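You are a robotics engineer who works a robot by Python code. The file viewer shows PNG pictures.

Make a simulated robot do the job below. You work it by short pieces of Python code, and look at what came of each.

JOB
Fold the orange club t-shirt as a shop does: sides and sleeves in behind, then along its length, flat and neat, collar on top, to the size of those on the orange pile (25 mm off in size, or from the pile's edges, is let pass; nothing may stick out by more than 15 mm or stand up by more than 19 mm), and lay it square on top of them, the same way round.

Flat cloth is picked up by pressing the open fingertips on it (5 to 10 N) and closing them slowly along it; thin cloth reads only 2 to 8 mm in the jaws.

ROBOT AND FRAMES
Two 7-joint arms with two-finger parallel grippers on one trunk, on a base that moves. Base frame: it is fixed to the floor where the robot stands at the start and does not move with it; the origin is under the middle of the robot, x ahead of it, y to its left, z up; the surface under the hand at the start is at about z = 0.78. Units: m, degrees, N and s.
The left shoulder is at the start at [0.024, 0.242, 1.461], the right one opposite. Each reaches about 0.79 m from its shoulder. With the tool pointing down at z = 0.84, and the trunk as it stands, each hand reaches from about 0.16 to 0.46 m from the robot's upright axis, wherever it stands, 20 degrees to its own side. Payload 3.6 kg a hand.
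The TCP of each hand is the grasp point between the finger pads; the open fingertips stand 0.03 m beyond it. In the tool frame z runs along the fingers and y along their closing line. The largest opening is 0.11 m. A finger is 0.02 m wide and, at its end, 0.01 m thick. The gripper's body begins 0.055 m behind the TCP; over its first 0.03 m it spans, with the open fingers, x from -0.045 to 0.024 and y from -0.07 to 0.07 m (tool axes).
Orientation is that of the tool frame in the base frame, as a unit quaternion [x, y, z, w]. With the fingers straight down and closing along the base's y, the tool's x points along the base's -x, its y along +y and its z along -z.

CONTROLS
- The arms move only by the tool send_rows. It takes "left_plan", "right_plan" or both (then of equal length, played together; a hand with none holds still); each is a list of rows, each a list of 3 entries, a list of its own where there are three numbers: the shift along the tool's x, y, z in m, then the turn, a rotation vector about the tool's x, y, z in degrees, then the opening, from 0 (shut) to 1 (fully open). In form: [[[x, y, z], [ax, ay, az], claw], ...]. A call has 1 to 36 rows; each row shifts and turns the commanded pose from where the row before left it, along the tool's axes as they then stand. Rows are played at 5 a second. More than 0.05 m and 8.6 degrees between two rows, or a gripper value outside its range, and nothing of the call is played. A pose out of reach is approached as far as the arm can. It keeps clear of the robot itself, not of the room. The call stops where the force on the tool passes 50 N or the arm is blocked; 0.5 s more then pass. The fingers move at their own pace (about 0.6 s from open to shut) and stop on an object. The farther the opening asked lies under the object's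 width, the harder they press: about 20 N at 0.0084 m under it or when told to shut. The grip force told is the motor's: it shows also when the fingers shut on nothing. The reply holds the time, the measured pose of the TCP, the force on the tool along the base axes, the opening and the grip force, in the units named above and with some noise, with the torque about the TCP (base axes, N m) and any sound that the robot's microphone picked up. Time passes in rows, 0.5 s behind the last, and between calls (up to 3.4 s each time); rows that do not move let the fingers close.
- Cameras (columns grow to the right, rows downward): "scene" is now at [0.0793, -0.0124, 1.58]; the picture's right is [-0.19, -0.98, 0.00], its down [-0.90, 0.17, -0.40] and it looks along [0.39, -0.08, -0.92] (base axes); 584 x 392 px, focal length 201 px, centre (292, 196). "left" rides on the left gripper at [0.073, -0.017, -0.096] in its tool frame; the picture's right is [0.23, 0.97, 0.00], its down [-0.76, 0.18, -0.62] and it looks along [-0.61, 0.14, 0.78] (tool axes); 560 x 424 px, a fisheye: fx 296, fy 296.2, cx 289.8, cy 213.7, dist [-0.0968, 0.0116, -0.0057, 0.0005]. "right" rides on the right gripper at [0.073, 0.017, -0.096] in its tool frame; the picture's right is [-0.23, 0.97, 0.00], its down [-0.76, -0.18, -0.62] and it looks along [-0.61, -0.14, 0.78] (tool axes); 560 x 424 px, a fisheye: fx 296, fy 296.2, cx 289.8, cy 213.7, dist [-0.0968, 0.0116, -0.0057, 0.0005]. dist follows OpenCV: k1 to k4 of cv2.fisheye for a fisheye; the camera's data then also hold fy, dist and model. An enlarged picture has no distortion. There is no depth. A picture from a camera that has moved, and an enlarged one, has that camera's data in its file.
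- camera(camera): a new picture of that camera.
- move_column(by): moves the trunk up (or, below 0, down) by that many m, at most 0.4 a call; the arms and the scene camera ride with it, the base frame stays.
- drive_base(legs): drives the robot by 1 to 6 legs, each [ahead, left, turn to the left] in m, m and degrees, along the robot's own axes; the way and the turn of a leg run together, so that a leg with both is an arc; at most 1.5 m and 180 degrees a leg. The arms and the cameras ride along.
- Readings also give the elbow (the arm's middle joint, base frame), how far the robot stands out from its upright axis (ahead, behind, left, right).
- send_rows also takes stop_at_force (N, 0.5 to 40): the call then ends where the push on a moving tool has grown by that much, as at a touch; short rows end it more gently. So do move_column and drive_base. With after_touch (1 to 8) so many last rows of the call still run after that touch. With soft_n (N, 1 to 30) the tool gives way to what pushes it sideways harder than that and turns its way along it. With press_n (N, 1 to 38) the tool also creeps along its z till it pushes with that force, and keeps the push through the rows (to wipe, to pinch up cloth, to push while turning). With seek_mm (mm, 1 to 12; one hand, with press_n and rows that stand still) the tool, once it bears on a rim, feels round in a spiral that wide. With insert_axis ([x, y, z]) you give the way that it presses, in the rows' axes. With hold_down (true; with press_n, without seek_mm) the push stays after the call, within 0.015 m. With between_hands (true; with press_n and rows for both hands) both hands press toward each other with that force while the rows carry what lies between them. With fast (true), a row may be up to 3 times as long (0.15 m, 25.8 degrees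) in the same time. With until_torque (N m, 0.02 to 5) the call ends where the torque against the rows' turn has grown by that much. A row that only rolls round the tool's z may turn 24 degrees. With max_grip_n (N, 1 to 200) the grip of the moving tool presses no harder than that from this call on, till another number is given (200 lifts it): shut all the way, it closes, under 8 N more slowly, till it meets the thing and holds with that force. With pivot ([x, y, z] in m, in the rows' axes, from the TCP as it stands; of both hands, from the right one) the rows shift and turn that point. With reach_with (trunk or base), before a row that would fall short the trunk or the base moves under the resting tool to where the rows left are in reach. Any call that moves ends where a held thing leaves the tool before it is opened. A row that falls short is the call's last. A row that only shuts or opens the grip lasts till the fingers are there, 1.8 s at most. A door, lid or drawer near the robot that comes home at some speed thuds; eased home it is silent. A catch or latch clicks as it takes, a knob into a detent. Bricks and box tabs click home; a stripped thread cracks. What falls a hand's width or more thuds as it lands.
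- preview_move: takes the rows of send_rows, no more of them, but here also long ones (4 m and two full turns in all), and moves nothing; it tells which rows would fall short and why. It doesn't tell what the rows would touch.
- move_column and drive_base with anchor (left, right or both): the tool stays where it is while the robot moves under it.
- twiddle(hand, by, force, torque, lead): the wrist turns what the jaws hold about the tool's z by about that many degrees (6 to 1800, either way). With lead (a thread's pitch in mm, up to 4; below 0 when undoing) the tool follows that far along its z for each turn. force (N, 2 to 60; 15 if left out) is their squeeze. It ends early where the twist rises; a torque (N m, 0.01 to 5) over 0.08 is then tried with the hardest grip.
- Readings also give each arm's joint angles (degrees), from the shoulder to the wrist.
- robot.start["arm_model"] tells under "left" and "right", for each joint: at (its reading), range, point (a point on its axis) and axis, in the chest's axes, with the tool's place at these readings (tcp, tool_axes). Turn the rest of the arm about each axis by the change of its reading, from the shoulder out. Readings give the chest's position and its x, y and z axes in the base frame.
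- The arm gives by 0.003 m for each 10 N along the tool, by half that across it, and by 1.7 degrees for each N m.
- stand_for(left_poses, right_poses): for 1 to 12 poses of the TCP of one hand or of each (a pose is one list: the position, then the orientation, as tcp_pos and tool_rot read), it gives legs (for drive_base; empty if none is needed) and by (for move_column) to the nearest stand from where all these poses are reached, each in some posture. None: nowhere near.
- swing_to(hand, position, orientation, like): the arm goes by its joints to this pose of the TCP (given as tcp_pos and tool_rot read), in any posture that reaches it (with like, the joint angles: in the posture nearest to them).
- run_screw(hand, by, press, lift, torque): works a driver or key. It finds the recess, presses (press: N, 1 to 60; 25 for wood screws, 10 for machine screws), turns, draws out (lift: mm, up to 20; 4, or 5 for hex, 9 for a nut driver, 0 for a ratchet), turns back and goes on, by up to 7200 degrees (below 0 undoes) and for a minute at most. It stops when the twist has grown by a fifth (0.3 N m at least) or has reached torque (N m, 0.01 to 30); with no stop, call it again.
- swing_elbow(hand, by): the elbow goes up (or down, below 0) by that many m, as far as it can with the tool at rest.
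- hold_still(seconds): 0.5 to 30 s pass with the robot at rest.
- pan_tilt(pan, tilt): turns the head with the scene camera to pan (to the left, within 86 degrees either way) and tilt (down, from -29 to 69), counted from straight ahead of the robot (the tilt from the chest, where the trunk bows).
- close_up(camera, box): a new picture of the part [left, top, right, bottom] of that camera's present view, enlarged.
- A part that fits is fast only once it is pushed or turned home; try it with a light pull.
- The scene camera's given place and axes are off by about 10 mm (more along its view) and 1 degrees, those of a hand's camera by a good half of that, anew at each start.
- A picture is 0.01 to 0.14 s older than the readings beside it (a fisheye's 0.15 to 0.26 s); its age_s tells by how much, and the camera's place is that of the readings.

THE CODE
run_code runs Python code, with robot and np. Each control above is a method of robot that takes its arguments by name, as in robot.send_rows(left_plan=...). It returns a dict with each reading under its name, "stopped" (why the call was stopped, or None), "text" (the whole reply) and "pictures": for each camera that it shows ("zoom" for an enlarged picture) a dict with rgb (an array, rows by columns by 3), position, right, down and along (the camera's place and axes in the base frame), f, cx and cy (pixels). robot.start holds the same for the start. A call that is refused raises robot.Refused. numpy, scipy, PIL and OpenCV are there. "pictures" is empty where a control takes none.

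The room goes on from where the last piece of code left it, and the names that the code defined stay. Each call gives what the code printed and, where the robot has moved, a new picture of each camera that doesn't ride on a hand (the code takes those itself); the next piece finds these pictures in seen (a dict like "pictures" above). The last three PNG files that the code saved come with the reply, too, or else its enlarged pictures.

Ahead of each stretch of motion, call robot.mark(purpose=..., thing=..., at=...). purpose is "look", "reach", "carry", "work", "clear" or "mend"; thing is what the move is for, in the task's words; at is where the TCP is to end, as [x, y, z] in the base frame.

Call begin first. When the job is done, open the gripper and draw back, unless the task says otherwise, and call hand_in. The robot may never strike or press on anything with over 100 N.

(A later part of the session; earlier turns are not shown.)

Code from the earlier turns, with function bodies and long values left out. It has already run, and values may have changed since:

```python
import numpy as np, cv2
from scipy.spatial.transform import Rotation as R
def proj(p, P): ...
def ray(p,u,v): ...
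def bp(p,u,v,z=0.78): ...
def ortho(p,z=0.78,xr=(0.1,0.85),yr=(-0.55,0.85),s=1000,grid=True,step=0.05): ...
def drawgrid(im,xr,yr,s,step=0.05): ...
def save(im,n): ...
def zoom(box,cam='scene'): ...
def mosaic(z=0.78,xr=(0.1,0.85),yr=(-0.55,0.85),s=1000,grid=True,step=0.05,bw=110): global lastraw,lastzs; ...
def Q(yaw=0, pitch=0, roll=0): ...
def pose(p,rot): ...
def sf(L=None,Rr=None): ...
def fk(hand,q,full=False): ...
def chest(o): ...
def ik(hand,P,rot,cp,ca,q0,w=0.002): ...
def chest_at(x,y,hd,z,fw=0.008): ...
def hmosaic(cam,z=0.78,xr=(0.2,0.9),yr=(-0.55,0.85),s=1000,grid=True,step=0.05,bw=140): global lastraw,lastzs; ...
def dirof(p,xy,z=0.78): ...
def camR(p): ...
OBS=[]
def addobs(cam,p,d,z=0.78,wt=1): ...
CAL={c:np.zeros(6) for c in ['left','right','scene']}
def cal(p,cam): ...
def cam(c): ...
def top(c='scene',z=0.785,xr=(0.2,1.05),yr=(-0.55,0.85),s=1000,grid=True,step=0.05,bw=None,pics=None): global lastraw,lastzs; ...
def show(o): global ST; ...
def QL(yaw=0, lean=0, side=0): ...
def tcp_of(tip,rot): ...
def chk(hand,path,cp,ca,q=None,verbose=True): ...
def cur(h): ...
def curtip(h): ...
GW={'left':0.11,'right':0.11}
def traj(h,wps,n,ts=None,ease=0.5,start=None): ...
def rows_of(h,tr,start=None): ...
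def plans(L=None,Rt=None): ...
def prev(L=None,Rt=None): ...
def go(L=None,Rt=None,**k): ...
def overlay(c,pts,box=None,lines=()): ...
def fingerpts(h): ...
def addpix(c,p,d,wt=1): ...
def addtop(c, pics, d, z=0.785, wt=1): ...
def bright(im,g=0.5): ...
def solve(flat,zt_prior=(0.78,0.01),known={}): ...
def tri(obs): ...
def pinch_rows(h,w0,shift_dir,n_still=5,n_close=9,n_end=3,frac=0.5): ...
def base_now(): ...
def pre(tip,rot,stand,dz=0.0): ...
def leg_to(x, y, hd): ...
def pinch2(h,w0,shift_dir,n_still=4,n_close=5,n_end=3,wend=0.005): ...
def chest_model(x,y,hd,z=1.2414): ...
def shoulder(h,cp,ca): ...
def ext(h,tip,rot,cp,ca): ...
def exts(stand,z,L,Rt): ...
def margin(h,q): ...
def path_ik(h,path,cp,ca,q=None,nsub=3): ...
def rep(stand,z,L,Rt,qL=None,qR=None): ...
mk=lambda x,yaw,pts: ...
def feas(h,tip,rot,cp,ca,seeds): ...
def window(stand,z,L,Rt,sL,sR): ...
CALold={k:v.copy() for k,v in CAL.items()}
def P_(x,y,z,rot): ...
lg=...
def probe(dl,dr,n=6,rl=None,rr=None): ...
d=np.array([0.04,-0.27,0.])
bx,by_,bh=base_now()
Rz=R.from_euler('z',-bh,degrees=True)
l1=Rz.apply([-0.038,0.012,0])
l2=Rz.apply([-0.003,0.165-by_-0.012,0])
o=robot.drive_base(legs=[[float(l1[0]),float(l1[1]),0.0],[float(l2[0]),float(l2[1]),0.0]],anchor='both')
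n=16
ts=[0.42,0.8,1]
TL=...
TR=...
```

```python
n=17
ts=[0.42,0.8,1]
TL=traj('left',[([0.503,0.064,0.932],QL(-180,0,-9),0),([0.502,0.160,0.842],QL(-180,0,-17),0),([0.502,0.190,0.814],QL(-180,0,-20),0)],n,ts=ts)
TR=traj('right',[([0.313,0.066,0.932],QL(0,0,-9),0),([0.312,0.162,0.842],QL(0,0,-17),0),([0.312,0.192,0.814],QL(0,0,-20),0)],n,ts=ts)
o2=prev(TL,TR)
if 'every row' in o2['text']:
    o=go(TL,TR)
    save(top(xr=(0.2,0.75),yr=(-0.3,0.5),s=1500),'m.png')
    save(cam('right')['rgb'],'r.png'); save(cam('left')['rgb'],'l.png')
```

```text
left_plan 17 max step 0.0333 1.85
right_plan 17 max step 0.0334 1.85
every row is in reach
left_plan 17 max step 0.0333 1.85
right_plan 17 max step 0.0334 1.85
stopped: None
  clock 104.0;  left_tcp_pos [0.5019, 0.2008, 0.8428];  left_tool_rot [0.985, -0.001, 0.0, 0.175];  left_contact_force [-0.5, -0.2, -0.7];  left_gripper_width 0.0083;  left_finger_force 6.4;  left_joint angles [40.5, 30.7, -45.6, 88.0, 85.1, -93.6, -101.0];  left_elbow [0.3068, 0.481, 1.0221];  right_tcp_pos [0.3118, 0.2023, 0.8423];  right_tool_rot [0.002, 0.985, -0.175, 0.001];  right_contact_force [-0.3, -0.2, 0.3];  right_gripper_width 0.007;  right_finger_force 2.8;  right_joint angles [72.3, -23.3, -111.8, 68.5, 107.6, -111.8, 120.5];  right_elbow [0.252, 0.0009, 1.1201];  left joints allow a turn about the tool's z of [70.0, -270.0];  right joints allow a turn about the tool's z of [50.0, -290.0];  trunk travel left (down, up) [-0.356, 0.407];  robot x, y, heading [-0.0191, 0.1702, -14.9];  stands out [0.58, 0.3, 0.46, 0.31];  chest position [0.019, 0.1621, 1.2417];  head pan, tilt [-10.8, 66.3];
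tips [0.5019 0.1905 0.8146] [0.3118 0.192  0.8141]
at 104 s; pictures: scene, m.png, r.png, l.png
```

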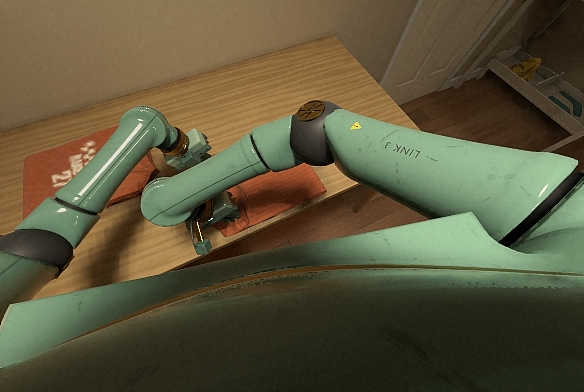

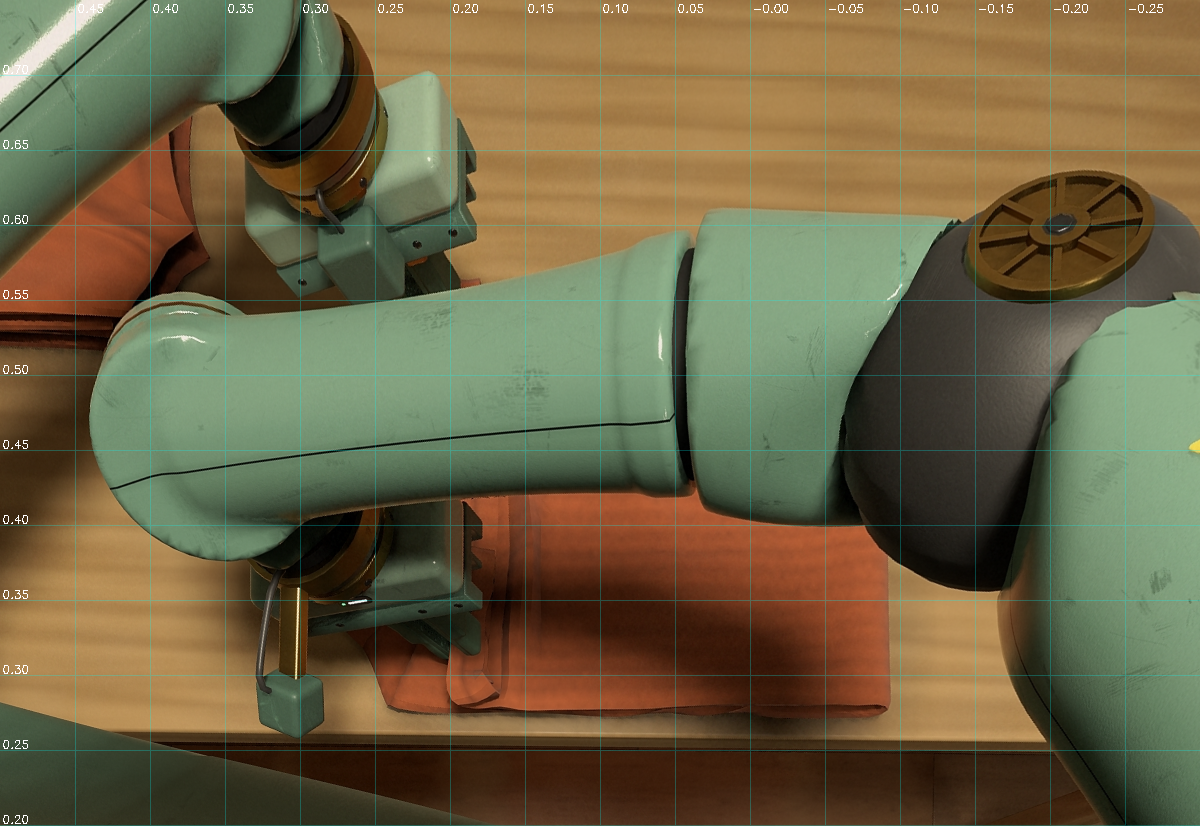

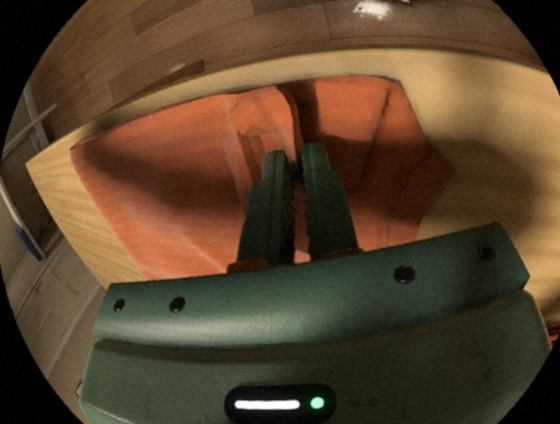

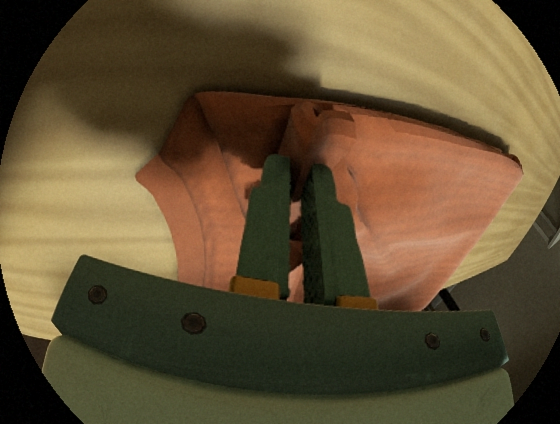

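```python
zr=zoom([190,50,410,270],'right'); zl=zoom([190,60,410,280],'left')
save(np.hstack([bright(zr['rgb'],0.6),bright(zl['rgb'],0.55)]),'r.png')
save(bright(zoom([190,195,280,255])['rgb'],0.7),'s.png')
def side(c,x,yr,zr_,s=4000,step=0.01):
    # view on the plane x=const : columns = -y, rows = -z
    ys=np.arange(yr[1],yr[0],-1/s); zs=np.arange(zr_[1],zr_[0],-1/s); Z,Y=np.meshgrid(zs,ys,indexing='ij')
    P=np.stack([np.full_like(Y,x),Y,Z],-1); full=cam(c); uv=proj(cal(full,c),P); H0,W0=full['rgb'].shape[:2]
    b=[max(0,uv[...,0].min()-2),max(0,uv[...,1].min()-2),min(W0,uv[...,0].max()+2),min(H0,uv[...,1].max()+2)]
    q=zoom([int(v) for v in b],c); m=proj(cal(q,c),P).astype(np.float32)
    return drawgrid(cv2.remap(q['rgb'],m[...,0],m[...,1],cv2.INTER_CUBIC),zr_,yr,s,step)
save(np.vstack([bright(side('scene',0.272,(-0.11,0.29),(0.76,0.85),s=3400),0.7),bright(side('left',0.538,(-0.11,0.29),(0.76,0.85),s=3400),0.6)]),'v.png')
```

```text
at 104 s; pictures: r.png, s.png, v.png
```

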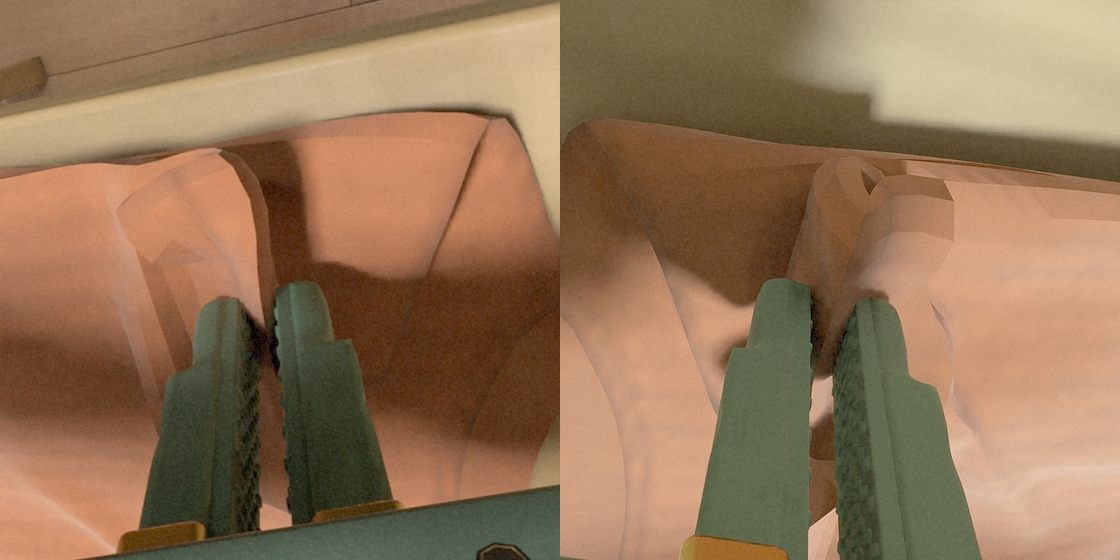

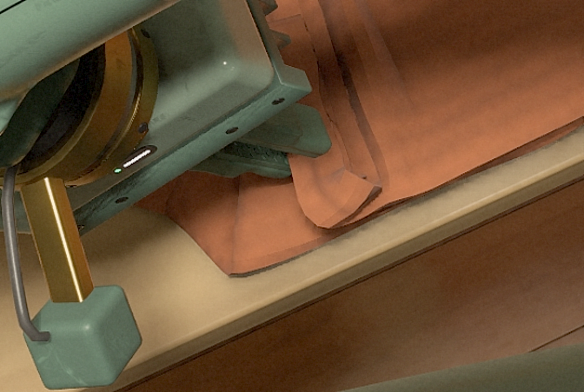

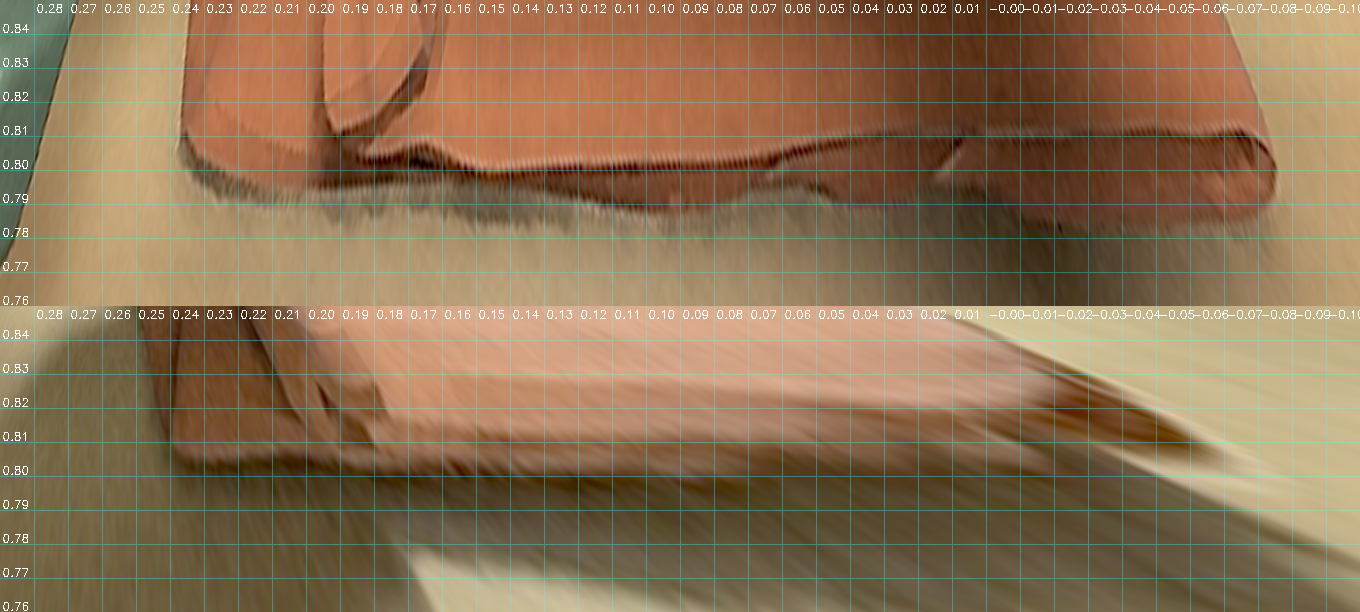

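```python
n=11
ts=[0.3,0.62,1]
TL=traj('left',[([0.502,0.203,0.811],QL(-180,0,-16),0.028),([0.502,0.224,0.808],QL(-180,0,-9),0.028),([0.502,0.250,0.808],QL(-180,0,-2),0.028)],n,ts=ts,ease=0.2)
TR=traj('right',[([0.312,0.204,0.810],QL(0,0,-16),0.028),([0.312,0.225,0.807],QL(0,0,-9),0.028),([0.312,0.251,0.806],QL(0,0,-2),0.028)],n,ts=ts,ease=0.2)
TL=[(p,r_,max(w,0.014)) for p,r_,w in TL]; TR=[(p,r_,max(w,0.014)) for p,r_,w in TR]
o2=prev(TL,TR)
if 'every row' in o2['text']:
    robot.mark(purpose='work',thing='hem of the orange t-shirt, laid out flat',at=[0.502,0.251,0.838])
    o=go(TL,TR)
    zr=zoom([150,30,430,310],'right'); zl=zoom([170,40,450,320],'left')
    save(np.hstack([bright(zr['rgb'],0.6),bright(zl['rgb'],0.55)]),'r.png')
    save(bright(zoom([180,185,340,265])['rgb'],0.7),'s.png')
```

```text
left_plan 11 max step 0.0064 2.38
right_plan 11 max step 0.0065 2.38
every row is in reach
left_plan 11 max step 0.0064 2.38
right_plan 11 max step 0.0065 2.38
stopped: None
  clock 106.5;  left_tcp_pos [0.5014, 0.251, 0.8378];  left_tool_rot [1.0, 0.001, -0.001, 0.017];  left_contact_force [0.1, -0.3, -0.7];  left_gripper_width 0.0282;  left_finger_force 0.1;  left_joint angles [45.5, 32.7, -53.2, 88.0, 85.9, -109.4, -88.6];  left_elbow [0.322, 0.484, 1.04];  right_tcp_pos [0.3115, 0.2521, 0.836];  right_tool_rot [-0.003, 1.0, -0.018, -0.001];  right_contact_force [0.0, -0.3, 0.5];  right_gripper_width 0.0281;  right_finger_force 0.1;  right_joint angles [64.8, -19.2, -101.9, 71.2, 92.5, -99.1, 110.7];  right_elbow [0.24, -0.015, 1.088];  left joints allow a turn about the tool's z of [80.0, -260.0];  right joints allow a turn about the tool's z of [60.0, -280.0];  trunk travel left (down, up) [-0.356, 0.407];  robot x, y, heading [-0.0191, 0.1702, -14.9];  stands out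 [0.57, 0.3, 0.47, 0.31];  chest position [0.0184, 0.1622, 1.2422];  head pan, tilt [-10.8, 66.3];
tips [0.5013 0.25   0.8078] [0.3114 0.251  0.806 ]
at 107 s; pictures: scene, r.png, s.png
```

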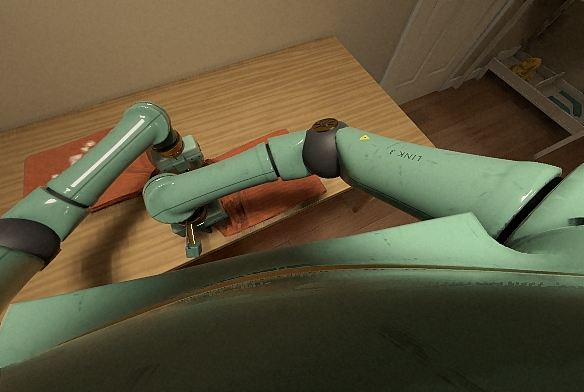

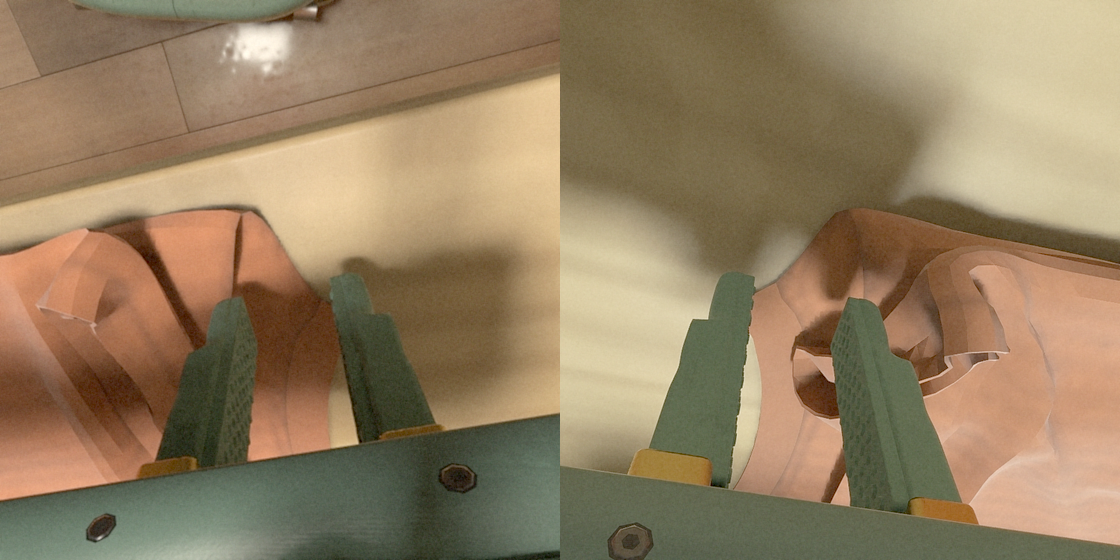

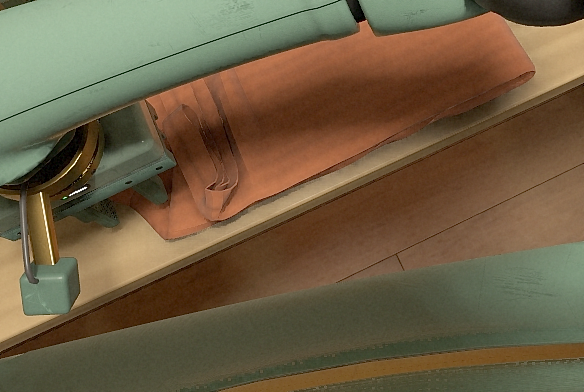

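```python
n=8
ts=[0.5,1]
TL=traj('left',[([0.505,0.245,0.845],QL(-180),0.05),([0.520,0.180,0.850],QL(-180),0.07)],n,ts=ts,ease=0.3)
TR=traj('right',[([0.308,0.245,0.843],QL(0),0.05),([0.292,0.180,0.850],QL(0),0.07)],n,ts=ts,ease=0.3)
o2=prev(TL,TR)
if 'every row' in o2['text']:
    robot.mark(purpose='mend',thing='turned-back hem of the orange t-shirt',at=[0.52,0.28,0.832])
    o=go(TL,TR)
    zr=zoom([170,40,430,300],'right'); zl=zoom([170,40,430,300],'left')
    save(np.hstack([bright(zr['rgb'],0.6),bright(zl['rgb'],0.55)]),'r.png')
    save(bright(zoom([180,185,340,265])['rgb'],0.7),'s.png')
    a=top('right',xr=(0.24,0.57),yr=(0.08,0.3),s=2600,step=0.02,z=0.805); HR=lastzs
    b=top('left',xr=(0.24,0.57),yr=(0.08,0.3),s=2600,step=0.02,z=0.805); HL=lastzs
    save(bright(np.hstack([a,b]),0.6),'t.png')
```

```text
left_plan 8 max step 0.0194 0.62
right_plan 8 max step 0.0194 0.66
every row is in reach
left_plan 8 max step 0.0194 0.62
right_plan 8 max step 0.0194 0.66
stopped: None
  clock 108.9;  left_tcp_pos [0.52, 0.1802, 0.8796];  left_tool_rot [1.0, 0.001, 0.0, -0.003];  left_contact_force [0.2, -0.3, -0.5];  left_gripper_width 0.0702;  left_finger_force 0.1;  left_joint angles [55.1, 21.5, -56.2, 79.5, 90.2, -118.9, -80.2];  left_elbow [0.3539, 0.416, 1.057];  right_tcp_pos [0.292, 0.1792, 0.88];  right_tool_rot [0.001, 1.0, 0.003, 0.002];  right_contact_force [-0.2, 0.2, 0.3];  right_gripper_width 0.0701;  right_finger_force 0.0;  right_joint angles [71.9, -3.0, -100.5, 97.2, 96.2, -101.5, 120.0];  right_elbow [0.257, -0.1069, 1.1098];  left joints allow a turn about the tool's z of [90.0, -250.0];  right joints allow a turn about the tool's z of [50.0, -290.0];  trunk travel left (down, up) [-0.356, 0.407];  robot x, y, heading [-0.0191, 0.1702, -14.9];  stands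 out [0.61, 0.3, 0.41, 0.3];  chest position [0.0185, 0.1621, 1.2421];  head pan, tilt [-10.8, 66.3];
tips [0.52   0.1804 0.8496] [0.2921 0.1794 0.85  ]
at 109 s; pictures: scene, r.png, s.png, t.png
```

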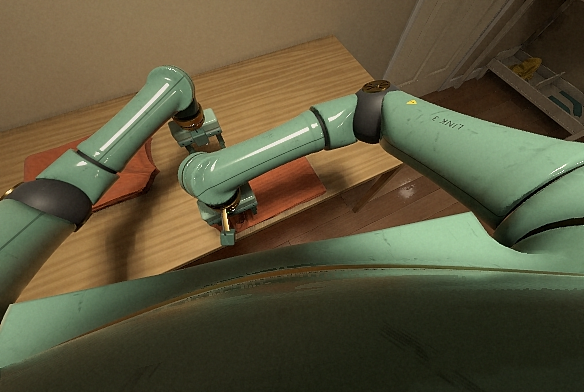

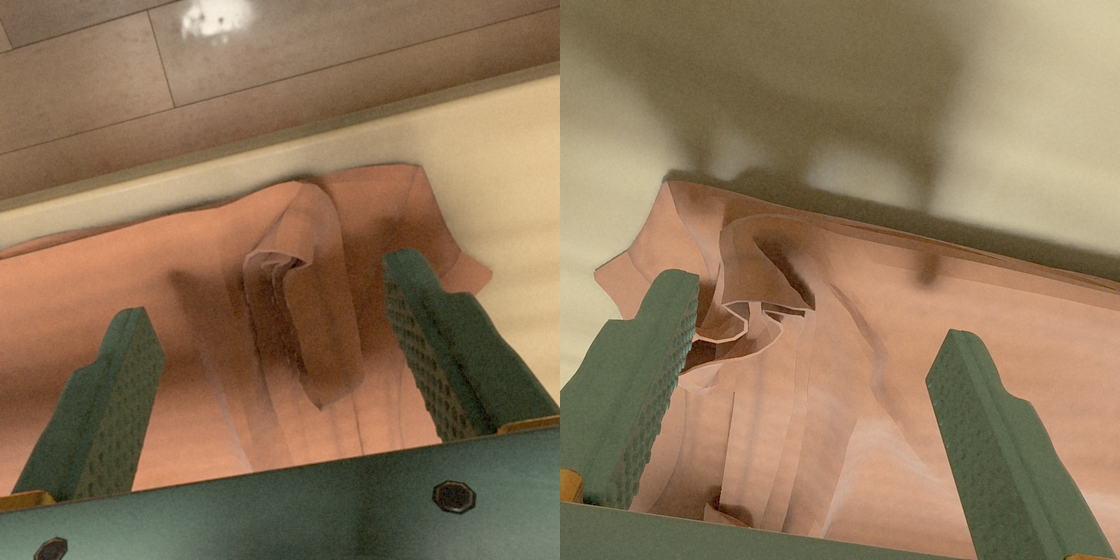

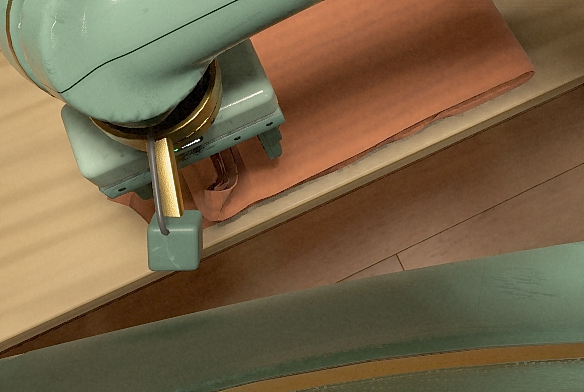

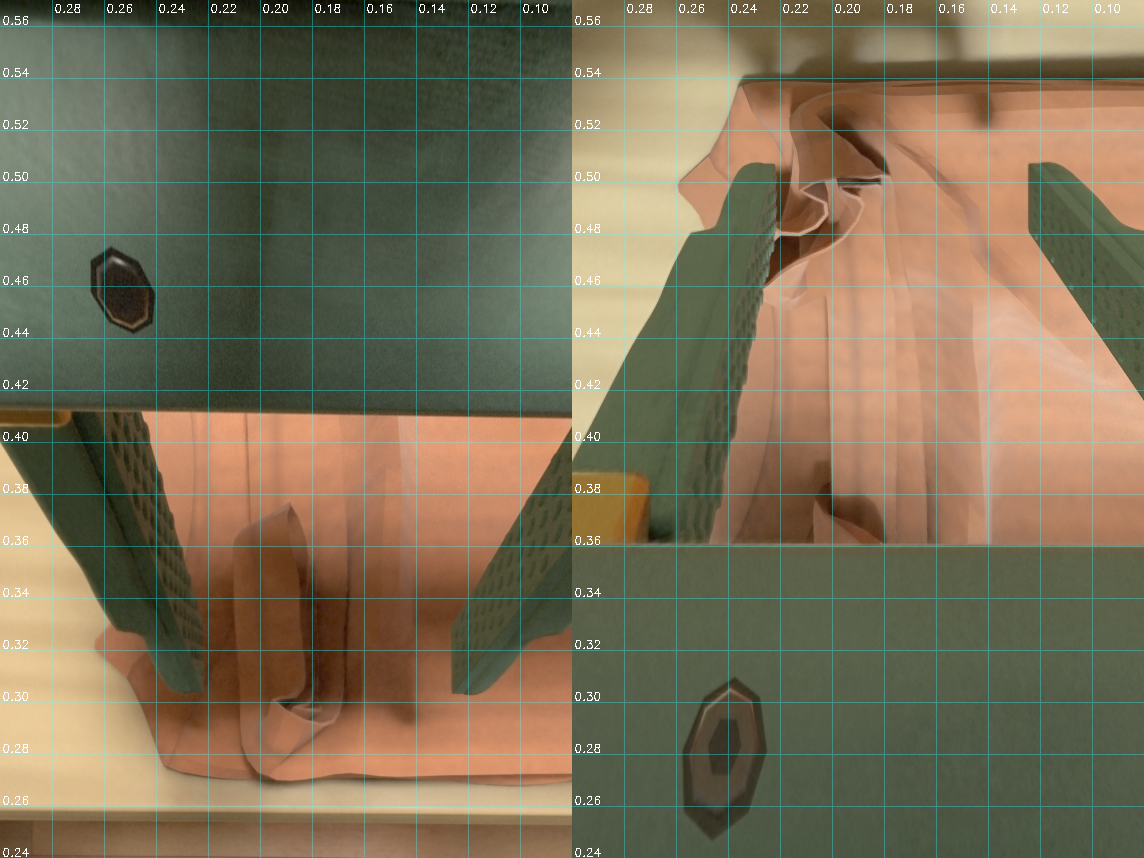

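```python
zr=zoom([250,105,360,255],'right'); zl=zoom([205,120,335,290],'left'); zs_=zoom([222,217,262,252])
save(np.hstack([bright(zr['rgb'],0.55),bright(zl['rgb'],0.5)]),'r.png')
save(bright(cv2.resize(zs_['rgb'],None,fx=1.6,fy=1.6,interpolation=cv2.INTER_CUBIC),0.6),'s.png')
ZR1,ZL1,ZS1=zr,zl,zs_
```

```text
at 109 s; pictures: r.png, s.png
```

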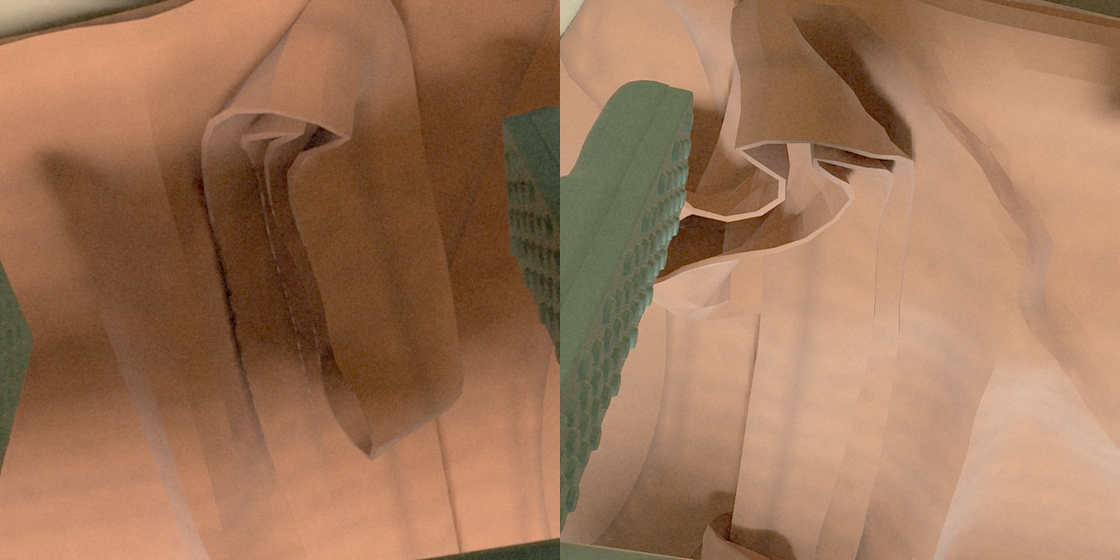

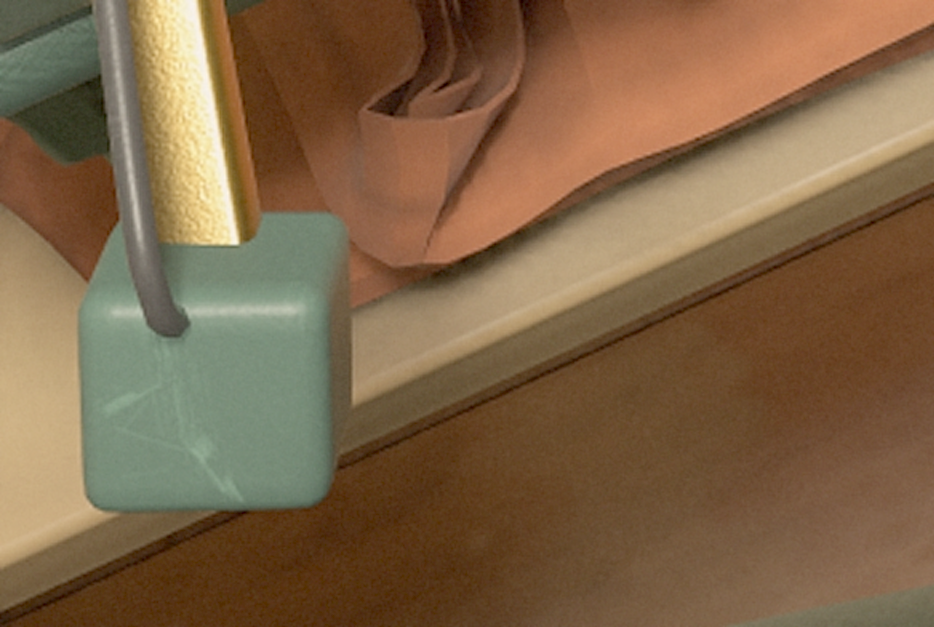

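```python
W=0.06; tilt=10
def cen(x,yt,zt,w=W,t=tilt): return [x,yt+w/2*np.cos(np.radians(t)),zt+w/2*np.sin(np.radians(t))]
n=12; ts=[0.25,0.5,0.62,1]
rl=QL(-180,0,tilt); rr=QL(0,0,tilt)
TL=traj('left',[(cen(0.514,0.150,0.825),rl,W),(cen(0.512,0.152,0.805),rl,W),(cen(0.512,0.162,0.803),rl,W),(cen(0.512,0.202,0.803),rl,W)],n,ts=ts,ease=0.2)
TR=traj('right',[(cen(0.294,0.147,0.825),rr,W),(cen(0.295,0.149,0.803),rr,W),(cen(0.295,0.159,0.801),rr,W),(cen(0.295,0.199,0.802),rr,W)],n,ts=ts,ease=0.2)
o2=prev(TL,TR)
if 'every row' in o2['text']:
    o=go(TL,TR)
    zr=zoom([150,30,430,310],'right'); zl=zoom([170,40,450,320],'left')
    save(np.hstack([bright(zr['rgb'],0.6),bright(zl['rgb'],0.55)]),'r.png')
    save(top(xr=(0.2,0.6),yr=(-0.15,0.35),s=2000,step=0.02),'m.png')
```

```text
left_plan 12 max step 0.0091 3.05
right_plan 12 max step 0.0101 3.06
every row is in reach
left_plan 12 max step 0.0091 3.05
right_plan 12 max step 0.0101 3.06
stopped: None
  clock 111.9;  left_tcp_pos [0.5118, 0.2254, 0.8376];  left_tool_rot [0.996, -0.001, 0.001, -0.086];  left_contact_force [0.3, -0.8, -0.3];  left_gripper_width 0.0603;  left_finger_force 0.1;  left_joint angles [52.8, 23.7, -60.8, 77.9, 86.5, -120.5, -79.7];  left_elbow [0.3451, 0.4289, 1.0491];  right_tcp_pos [0.2949, 0.2239, 0.8359];  right_tool_rot [0.0, 0.996, 0.085, -0.003];  right_contact_force [0.0, -0.6, 0.5];  right_gripper_width 0.0611;  right_finger_force 0.4;  right_joint angles [61.9, -5.2, -98.3, 88.2, 84.5, -89.9, 108.4];  right_elbow [0.2331, -0.088, 1.0652];  left joints allow a turn about the tool's z of [90.0, -250.0];  right joints allow a turn about the tool's z of [60.0, -280.0];  trunk travel left (down, up) [-0.356, 0.407];  robot x, y, heading [-0.0191, 0.1702, -14.9];  stands out [0.59, 0.3, 0.42, 0.3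];  chest position [0.0185, 0.1619, 1.2421];  head pan, tilt [-10.8, 66.3];
tips [0.5119 0.2305 0.808 ] [0.2947 0.229  0.8063]
at 112 s; pictures: scene, r.png, m.png
```

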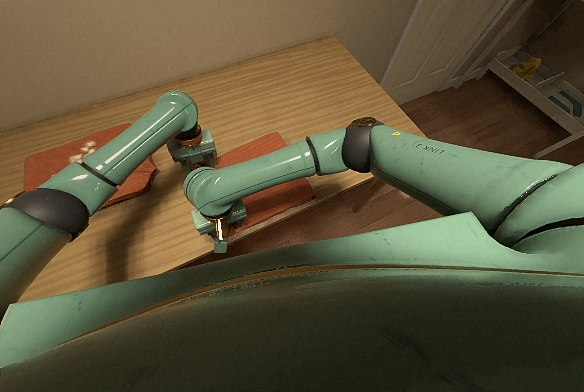

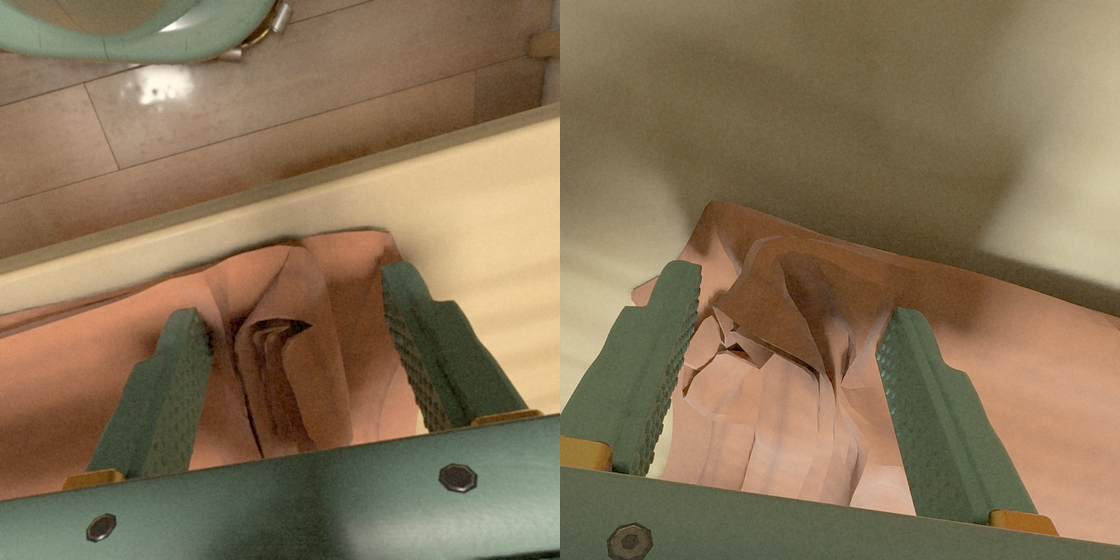

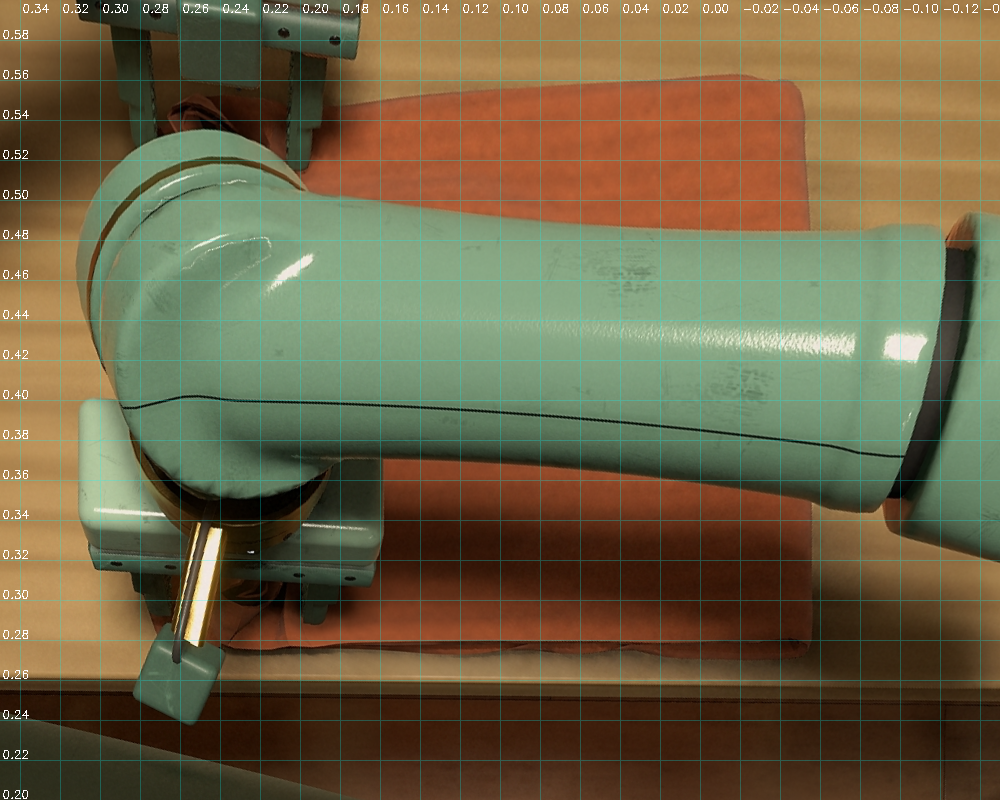

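```python
tilt=8
rl=QL(-180,0,tilt); rr=QL(0,0,tilt)
n=11; ts=[0.3,0.62,1]
TL=traj('left',[([0.512,0.226,0.838],rl,0.058),([0.512,0.192,0.836],rl,0.004),([0.512,0.188,0.800],rl,0.004)],n,ts=ts,ease=0.2)
TR=traj('right',[([0.295,0.225,0.836],rr,0.058),([0.296,0.190,0.834],rr,0.004),([0.296,0.186,0.798],rr,0.004)],n,ts=ts,ease=0.2)
o2=prev(TL,TR)
if 'every row' in o2['text']:
    o=go(TL,TR)
    zr=zoom([190,50,450,310],'right'); zl=zoom([140,50,400,310],'left')
    save(np.hstack([bright(zr['rgb'],0.6),bright(zl['rgb'],0.55)]),'r.png')
```

```text
left_plan 11 max step 0.0147 0.55
right_plan 11 max step 0.0152 0.53
every row is in reach
left_plan 11 max step 0.0147 0.55
right_plan 11 max step 0.0152 0.53
stopped: None
  clock 114.9;  left_tcp_pos [0.5122, 0.1833, 0.8297];  left_tool_rot [0.998, 0.002, 0.0, -0.069];  left_contact_force [0.6, -0.5, 0.0];  left_gripper_width 0.0034;  left_finger_force 0.1;  left_joint angles [54.1, 17.3, -61.6, 71.0, 83.6, -116.4, -81.5];  left_elbow [0.347, 0.3938, 1.0479];  right_tcp_pos [0.2959, 0.1814, 0.8283];  right_tool_rot [-0.001, 0.998, 0.071, 0.0];  right_contact_force [0.1, -0.3, 0.7];  right_gripper_width 0.0034;  right_finger_force 0.3;  right_joint angles [61.6, 1.4, -98.1, 93.1, 83.4, -91.0, 107.5];  right_elbow [0.2261, -0.123, 1.0619];  left joints allow a turn about the tool's z of [90.0, -280.0];  right joints allow a turn about the tool's z of [60.0, -280.0];  trunk travel left (down, up) [-0.356, 0.407];  robot x, y, heading [-0.0191, 0.1702, -14.9];  stands out [0.6, 0.3, 0.39, 0.3];  chest position [0.0183, 0.1621, 1.2427];  head pan, tilt [-10.8, 66.3];
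tips [0.5122 0.1874 0.8   ] [0.2959 0.1856 0.7986]
at 115 s; pictures: scene, r.png
```

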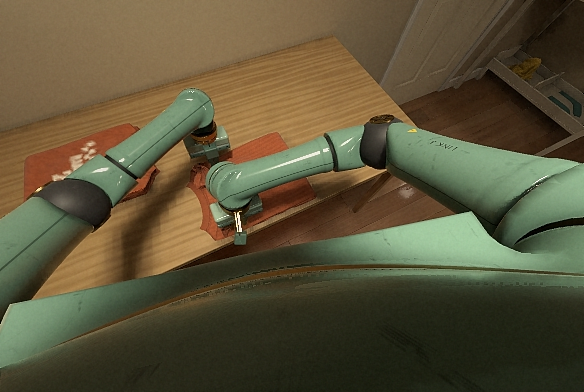

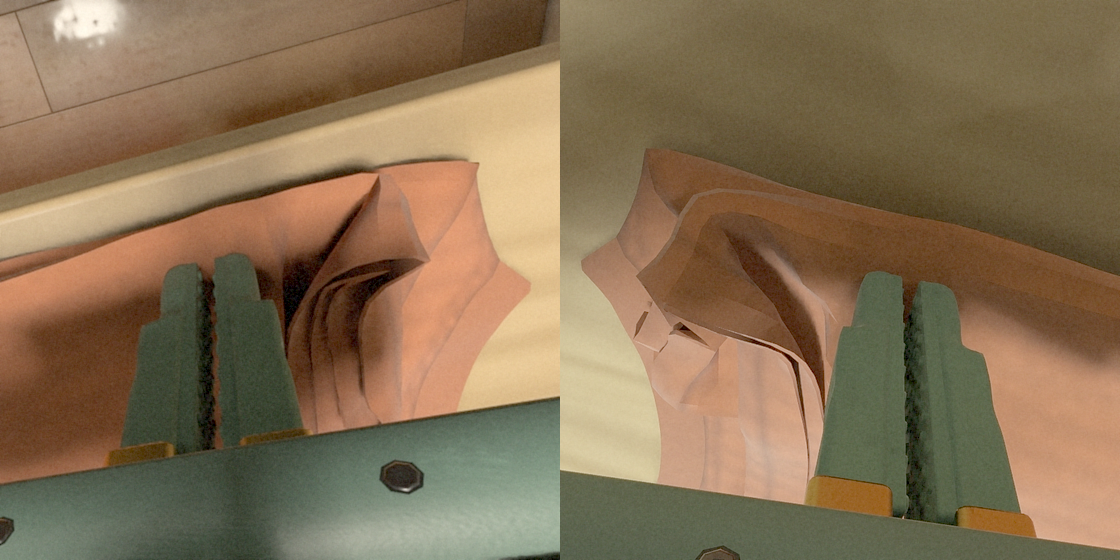

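```python
def spread_rows(h,w0,w1,dirw,n_still=5,n=10):
    p,r_,_=cur(h); d=r_.inv().apply(np.array(dirw,float)); sg=np.sign(d[1])
    rows=[[[0,0,0],[0,0,0],w0/0.11] for _ in range(n_still)]
    for w in np.linspace(w0,w1,n+1)[1:]:
        rows.append([[0,float(sg*(w1-w0)/n/2),0],[0,0,0],float(w/0.11)])
    return rows
o=robot.send_rows(left_plan=spread_rows('left',0.004,0.09,[0,1,0]),right_plan=spread_rows('right',0.004,0.09,[0,1,0]),press_n=6); GW['left']=GW['right']=0.09; show(o); print(curtip('left'),curtip('right'))
zr=zoom([130,20,470,360],'right'); zl=zoom([130,20,470,360],'left')
save(np.hstack([bright(zr['rgb'],0.6),bright(zl['rgb'],0.55)]),'r.png')
save(top(xr=(0.2,0.6),yr=(-0.15,0.4),s=2000,step=0.02),'m.png')
```

```text
stopped: None
  clock 118.5;  left_tcp_pos [0.5121, 0.2261, 0.8303];  left_tool_rot [0.998, -0.001, 0.0, -0.064];  left_contact_force [0.4, -2.3, 4.6];  left_gripper_width 0.0906;  left_finger_force 0.7;  left_joint angles [51.8, 24.6, -60.3, 77.8, 84.9, -115.9, -83.2];  left_elbow [0.3421, 0.435, 1.0469];  right_tcp_pos [0.2957, 0.2245, 0.828];  right_tool_rot [-0.001, 0.998, 0.064, 0.002];  right_contact_force [0.6, -1.7, 4.4];  right_gripper_width 0.0901;  right_finger_force 0.9;  right_joint angles [60.6, -6.8, -98.5, 85.6, 83.7, -92.2, 108.8];  right_elbow [0.23, -0.078, 1.0611];  left joints allow a turn about the tool's z of [90.0, -270.0];  right joints allow a turn about the tool's z of [60.0, -280.0];  trunk travel left (down, up) [-0.356, 0.407];  robot x, y, heading [-0.0191, 0.1701, -14.9];  stands out [0.59, 0.3, 0.43, 0.3];  chest position [0.0179, 0.1619, 1.2427];  head pan, tilt [-10.8, 66.3];
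[0.51210384 0.22993193 0.80054574] [0.29581591 0.22833204 0.79824597]
at 118 s; pictures: scene, r.png, m.png
```

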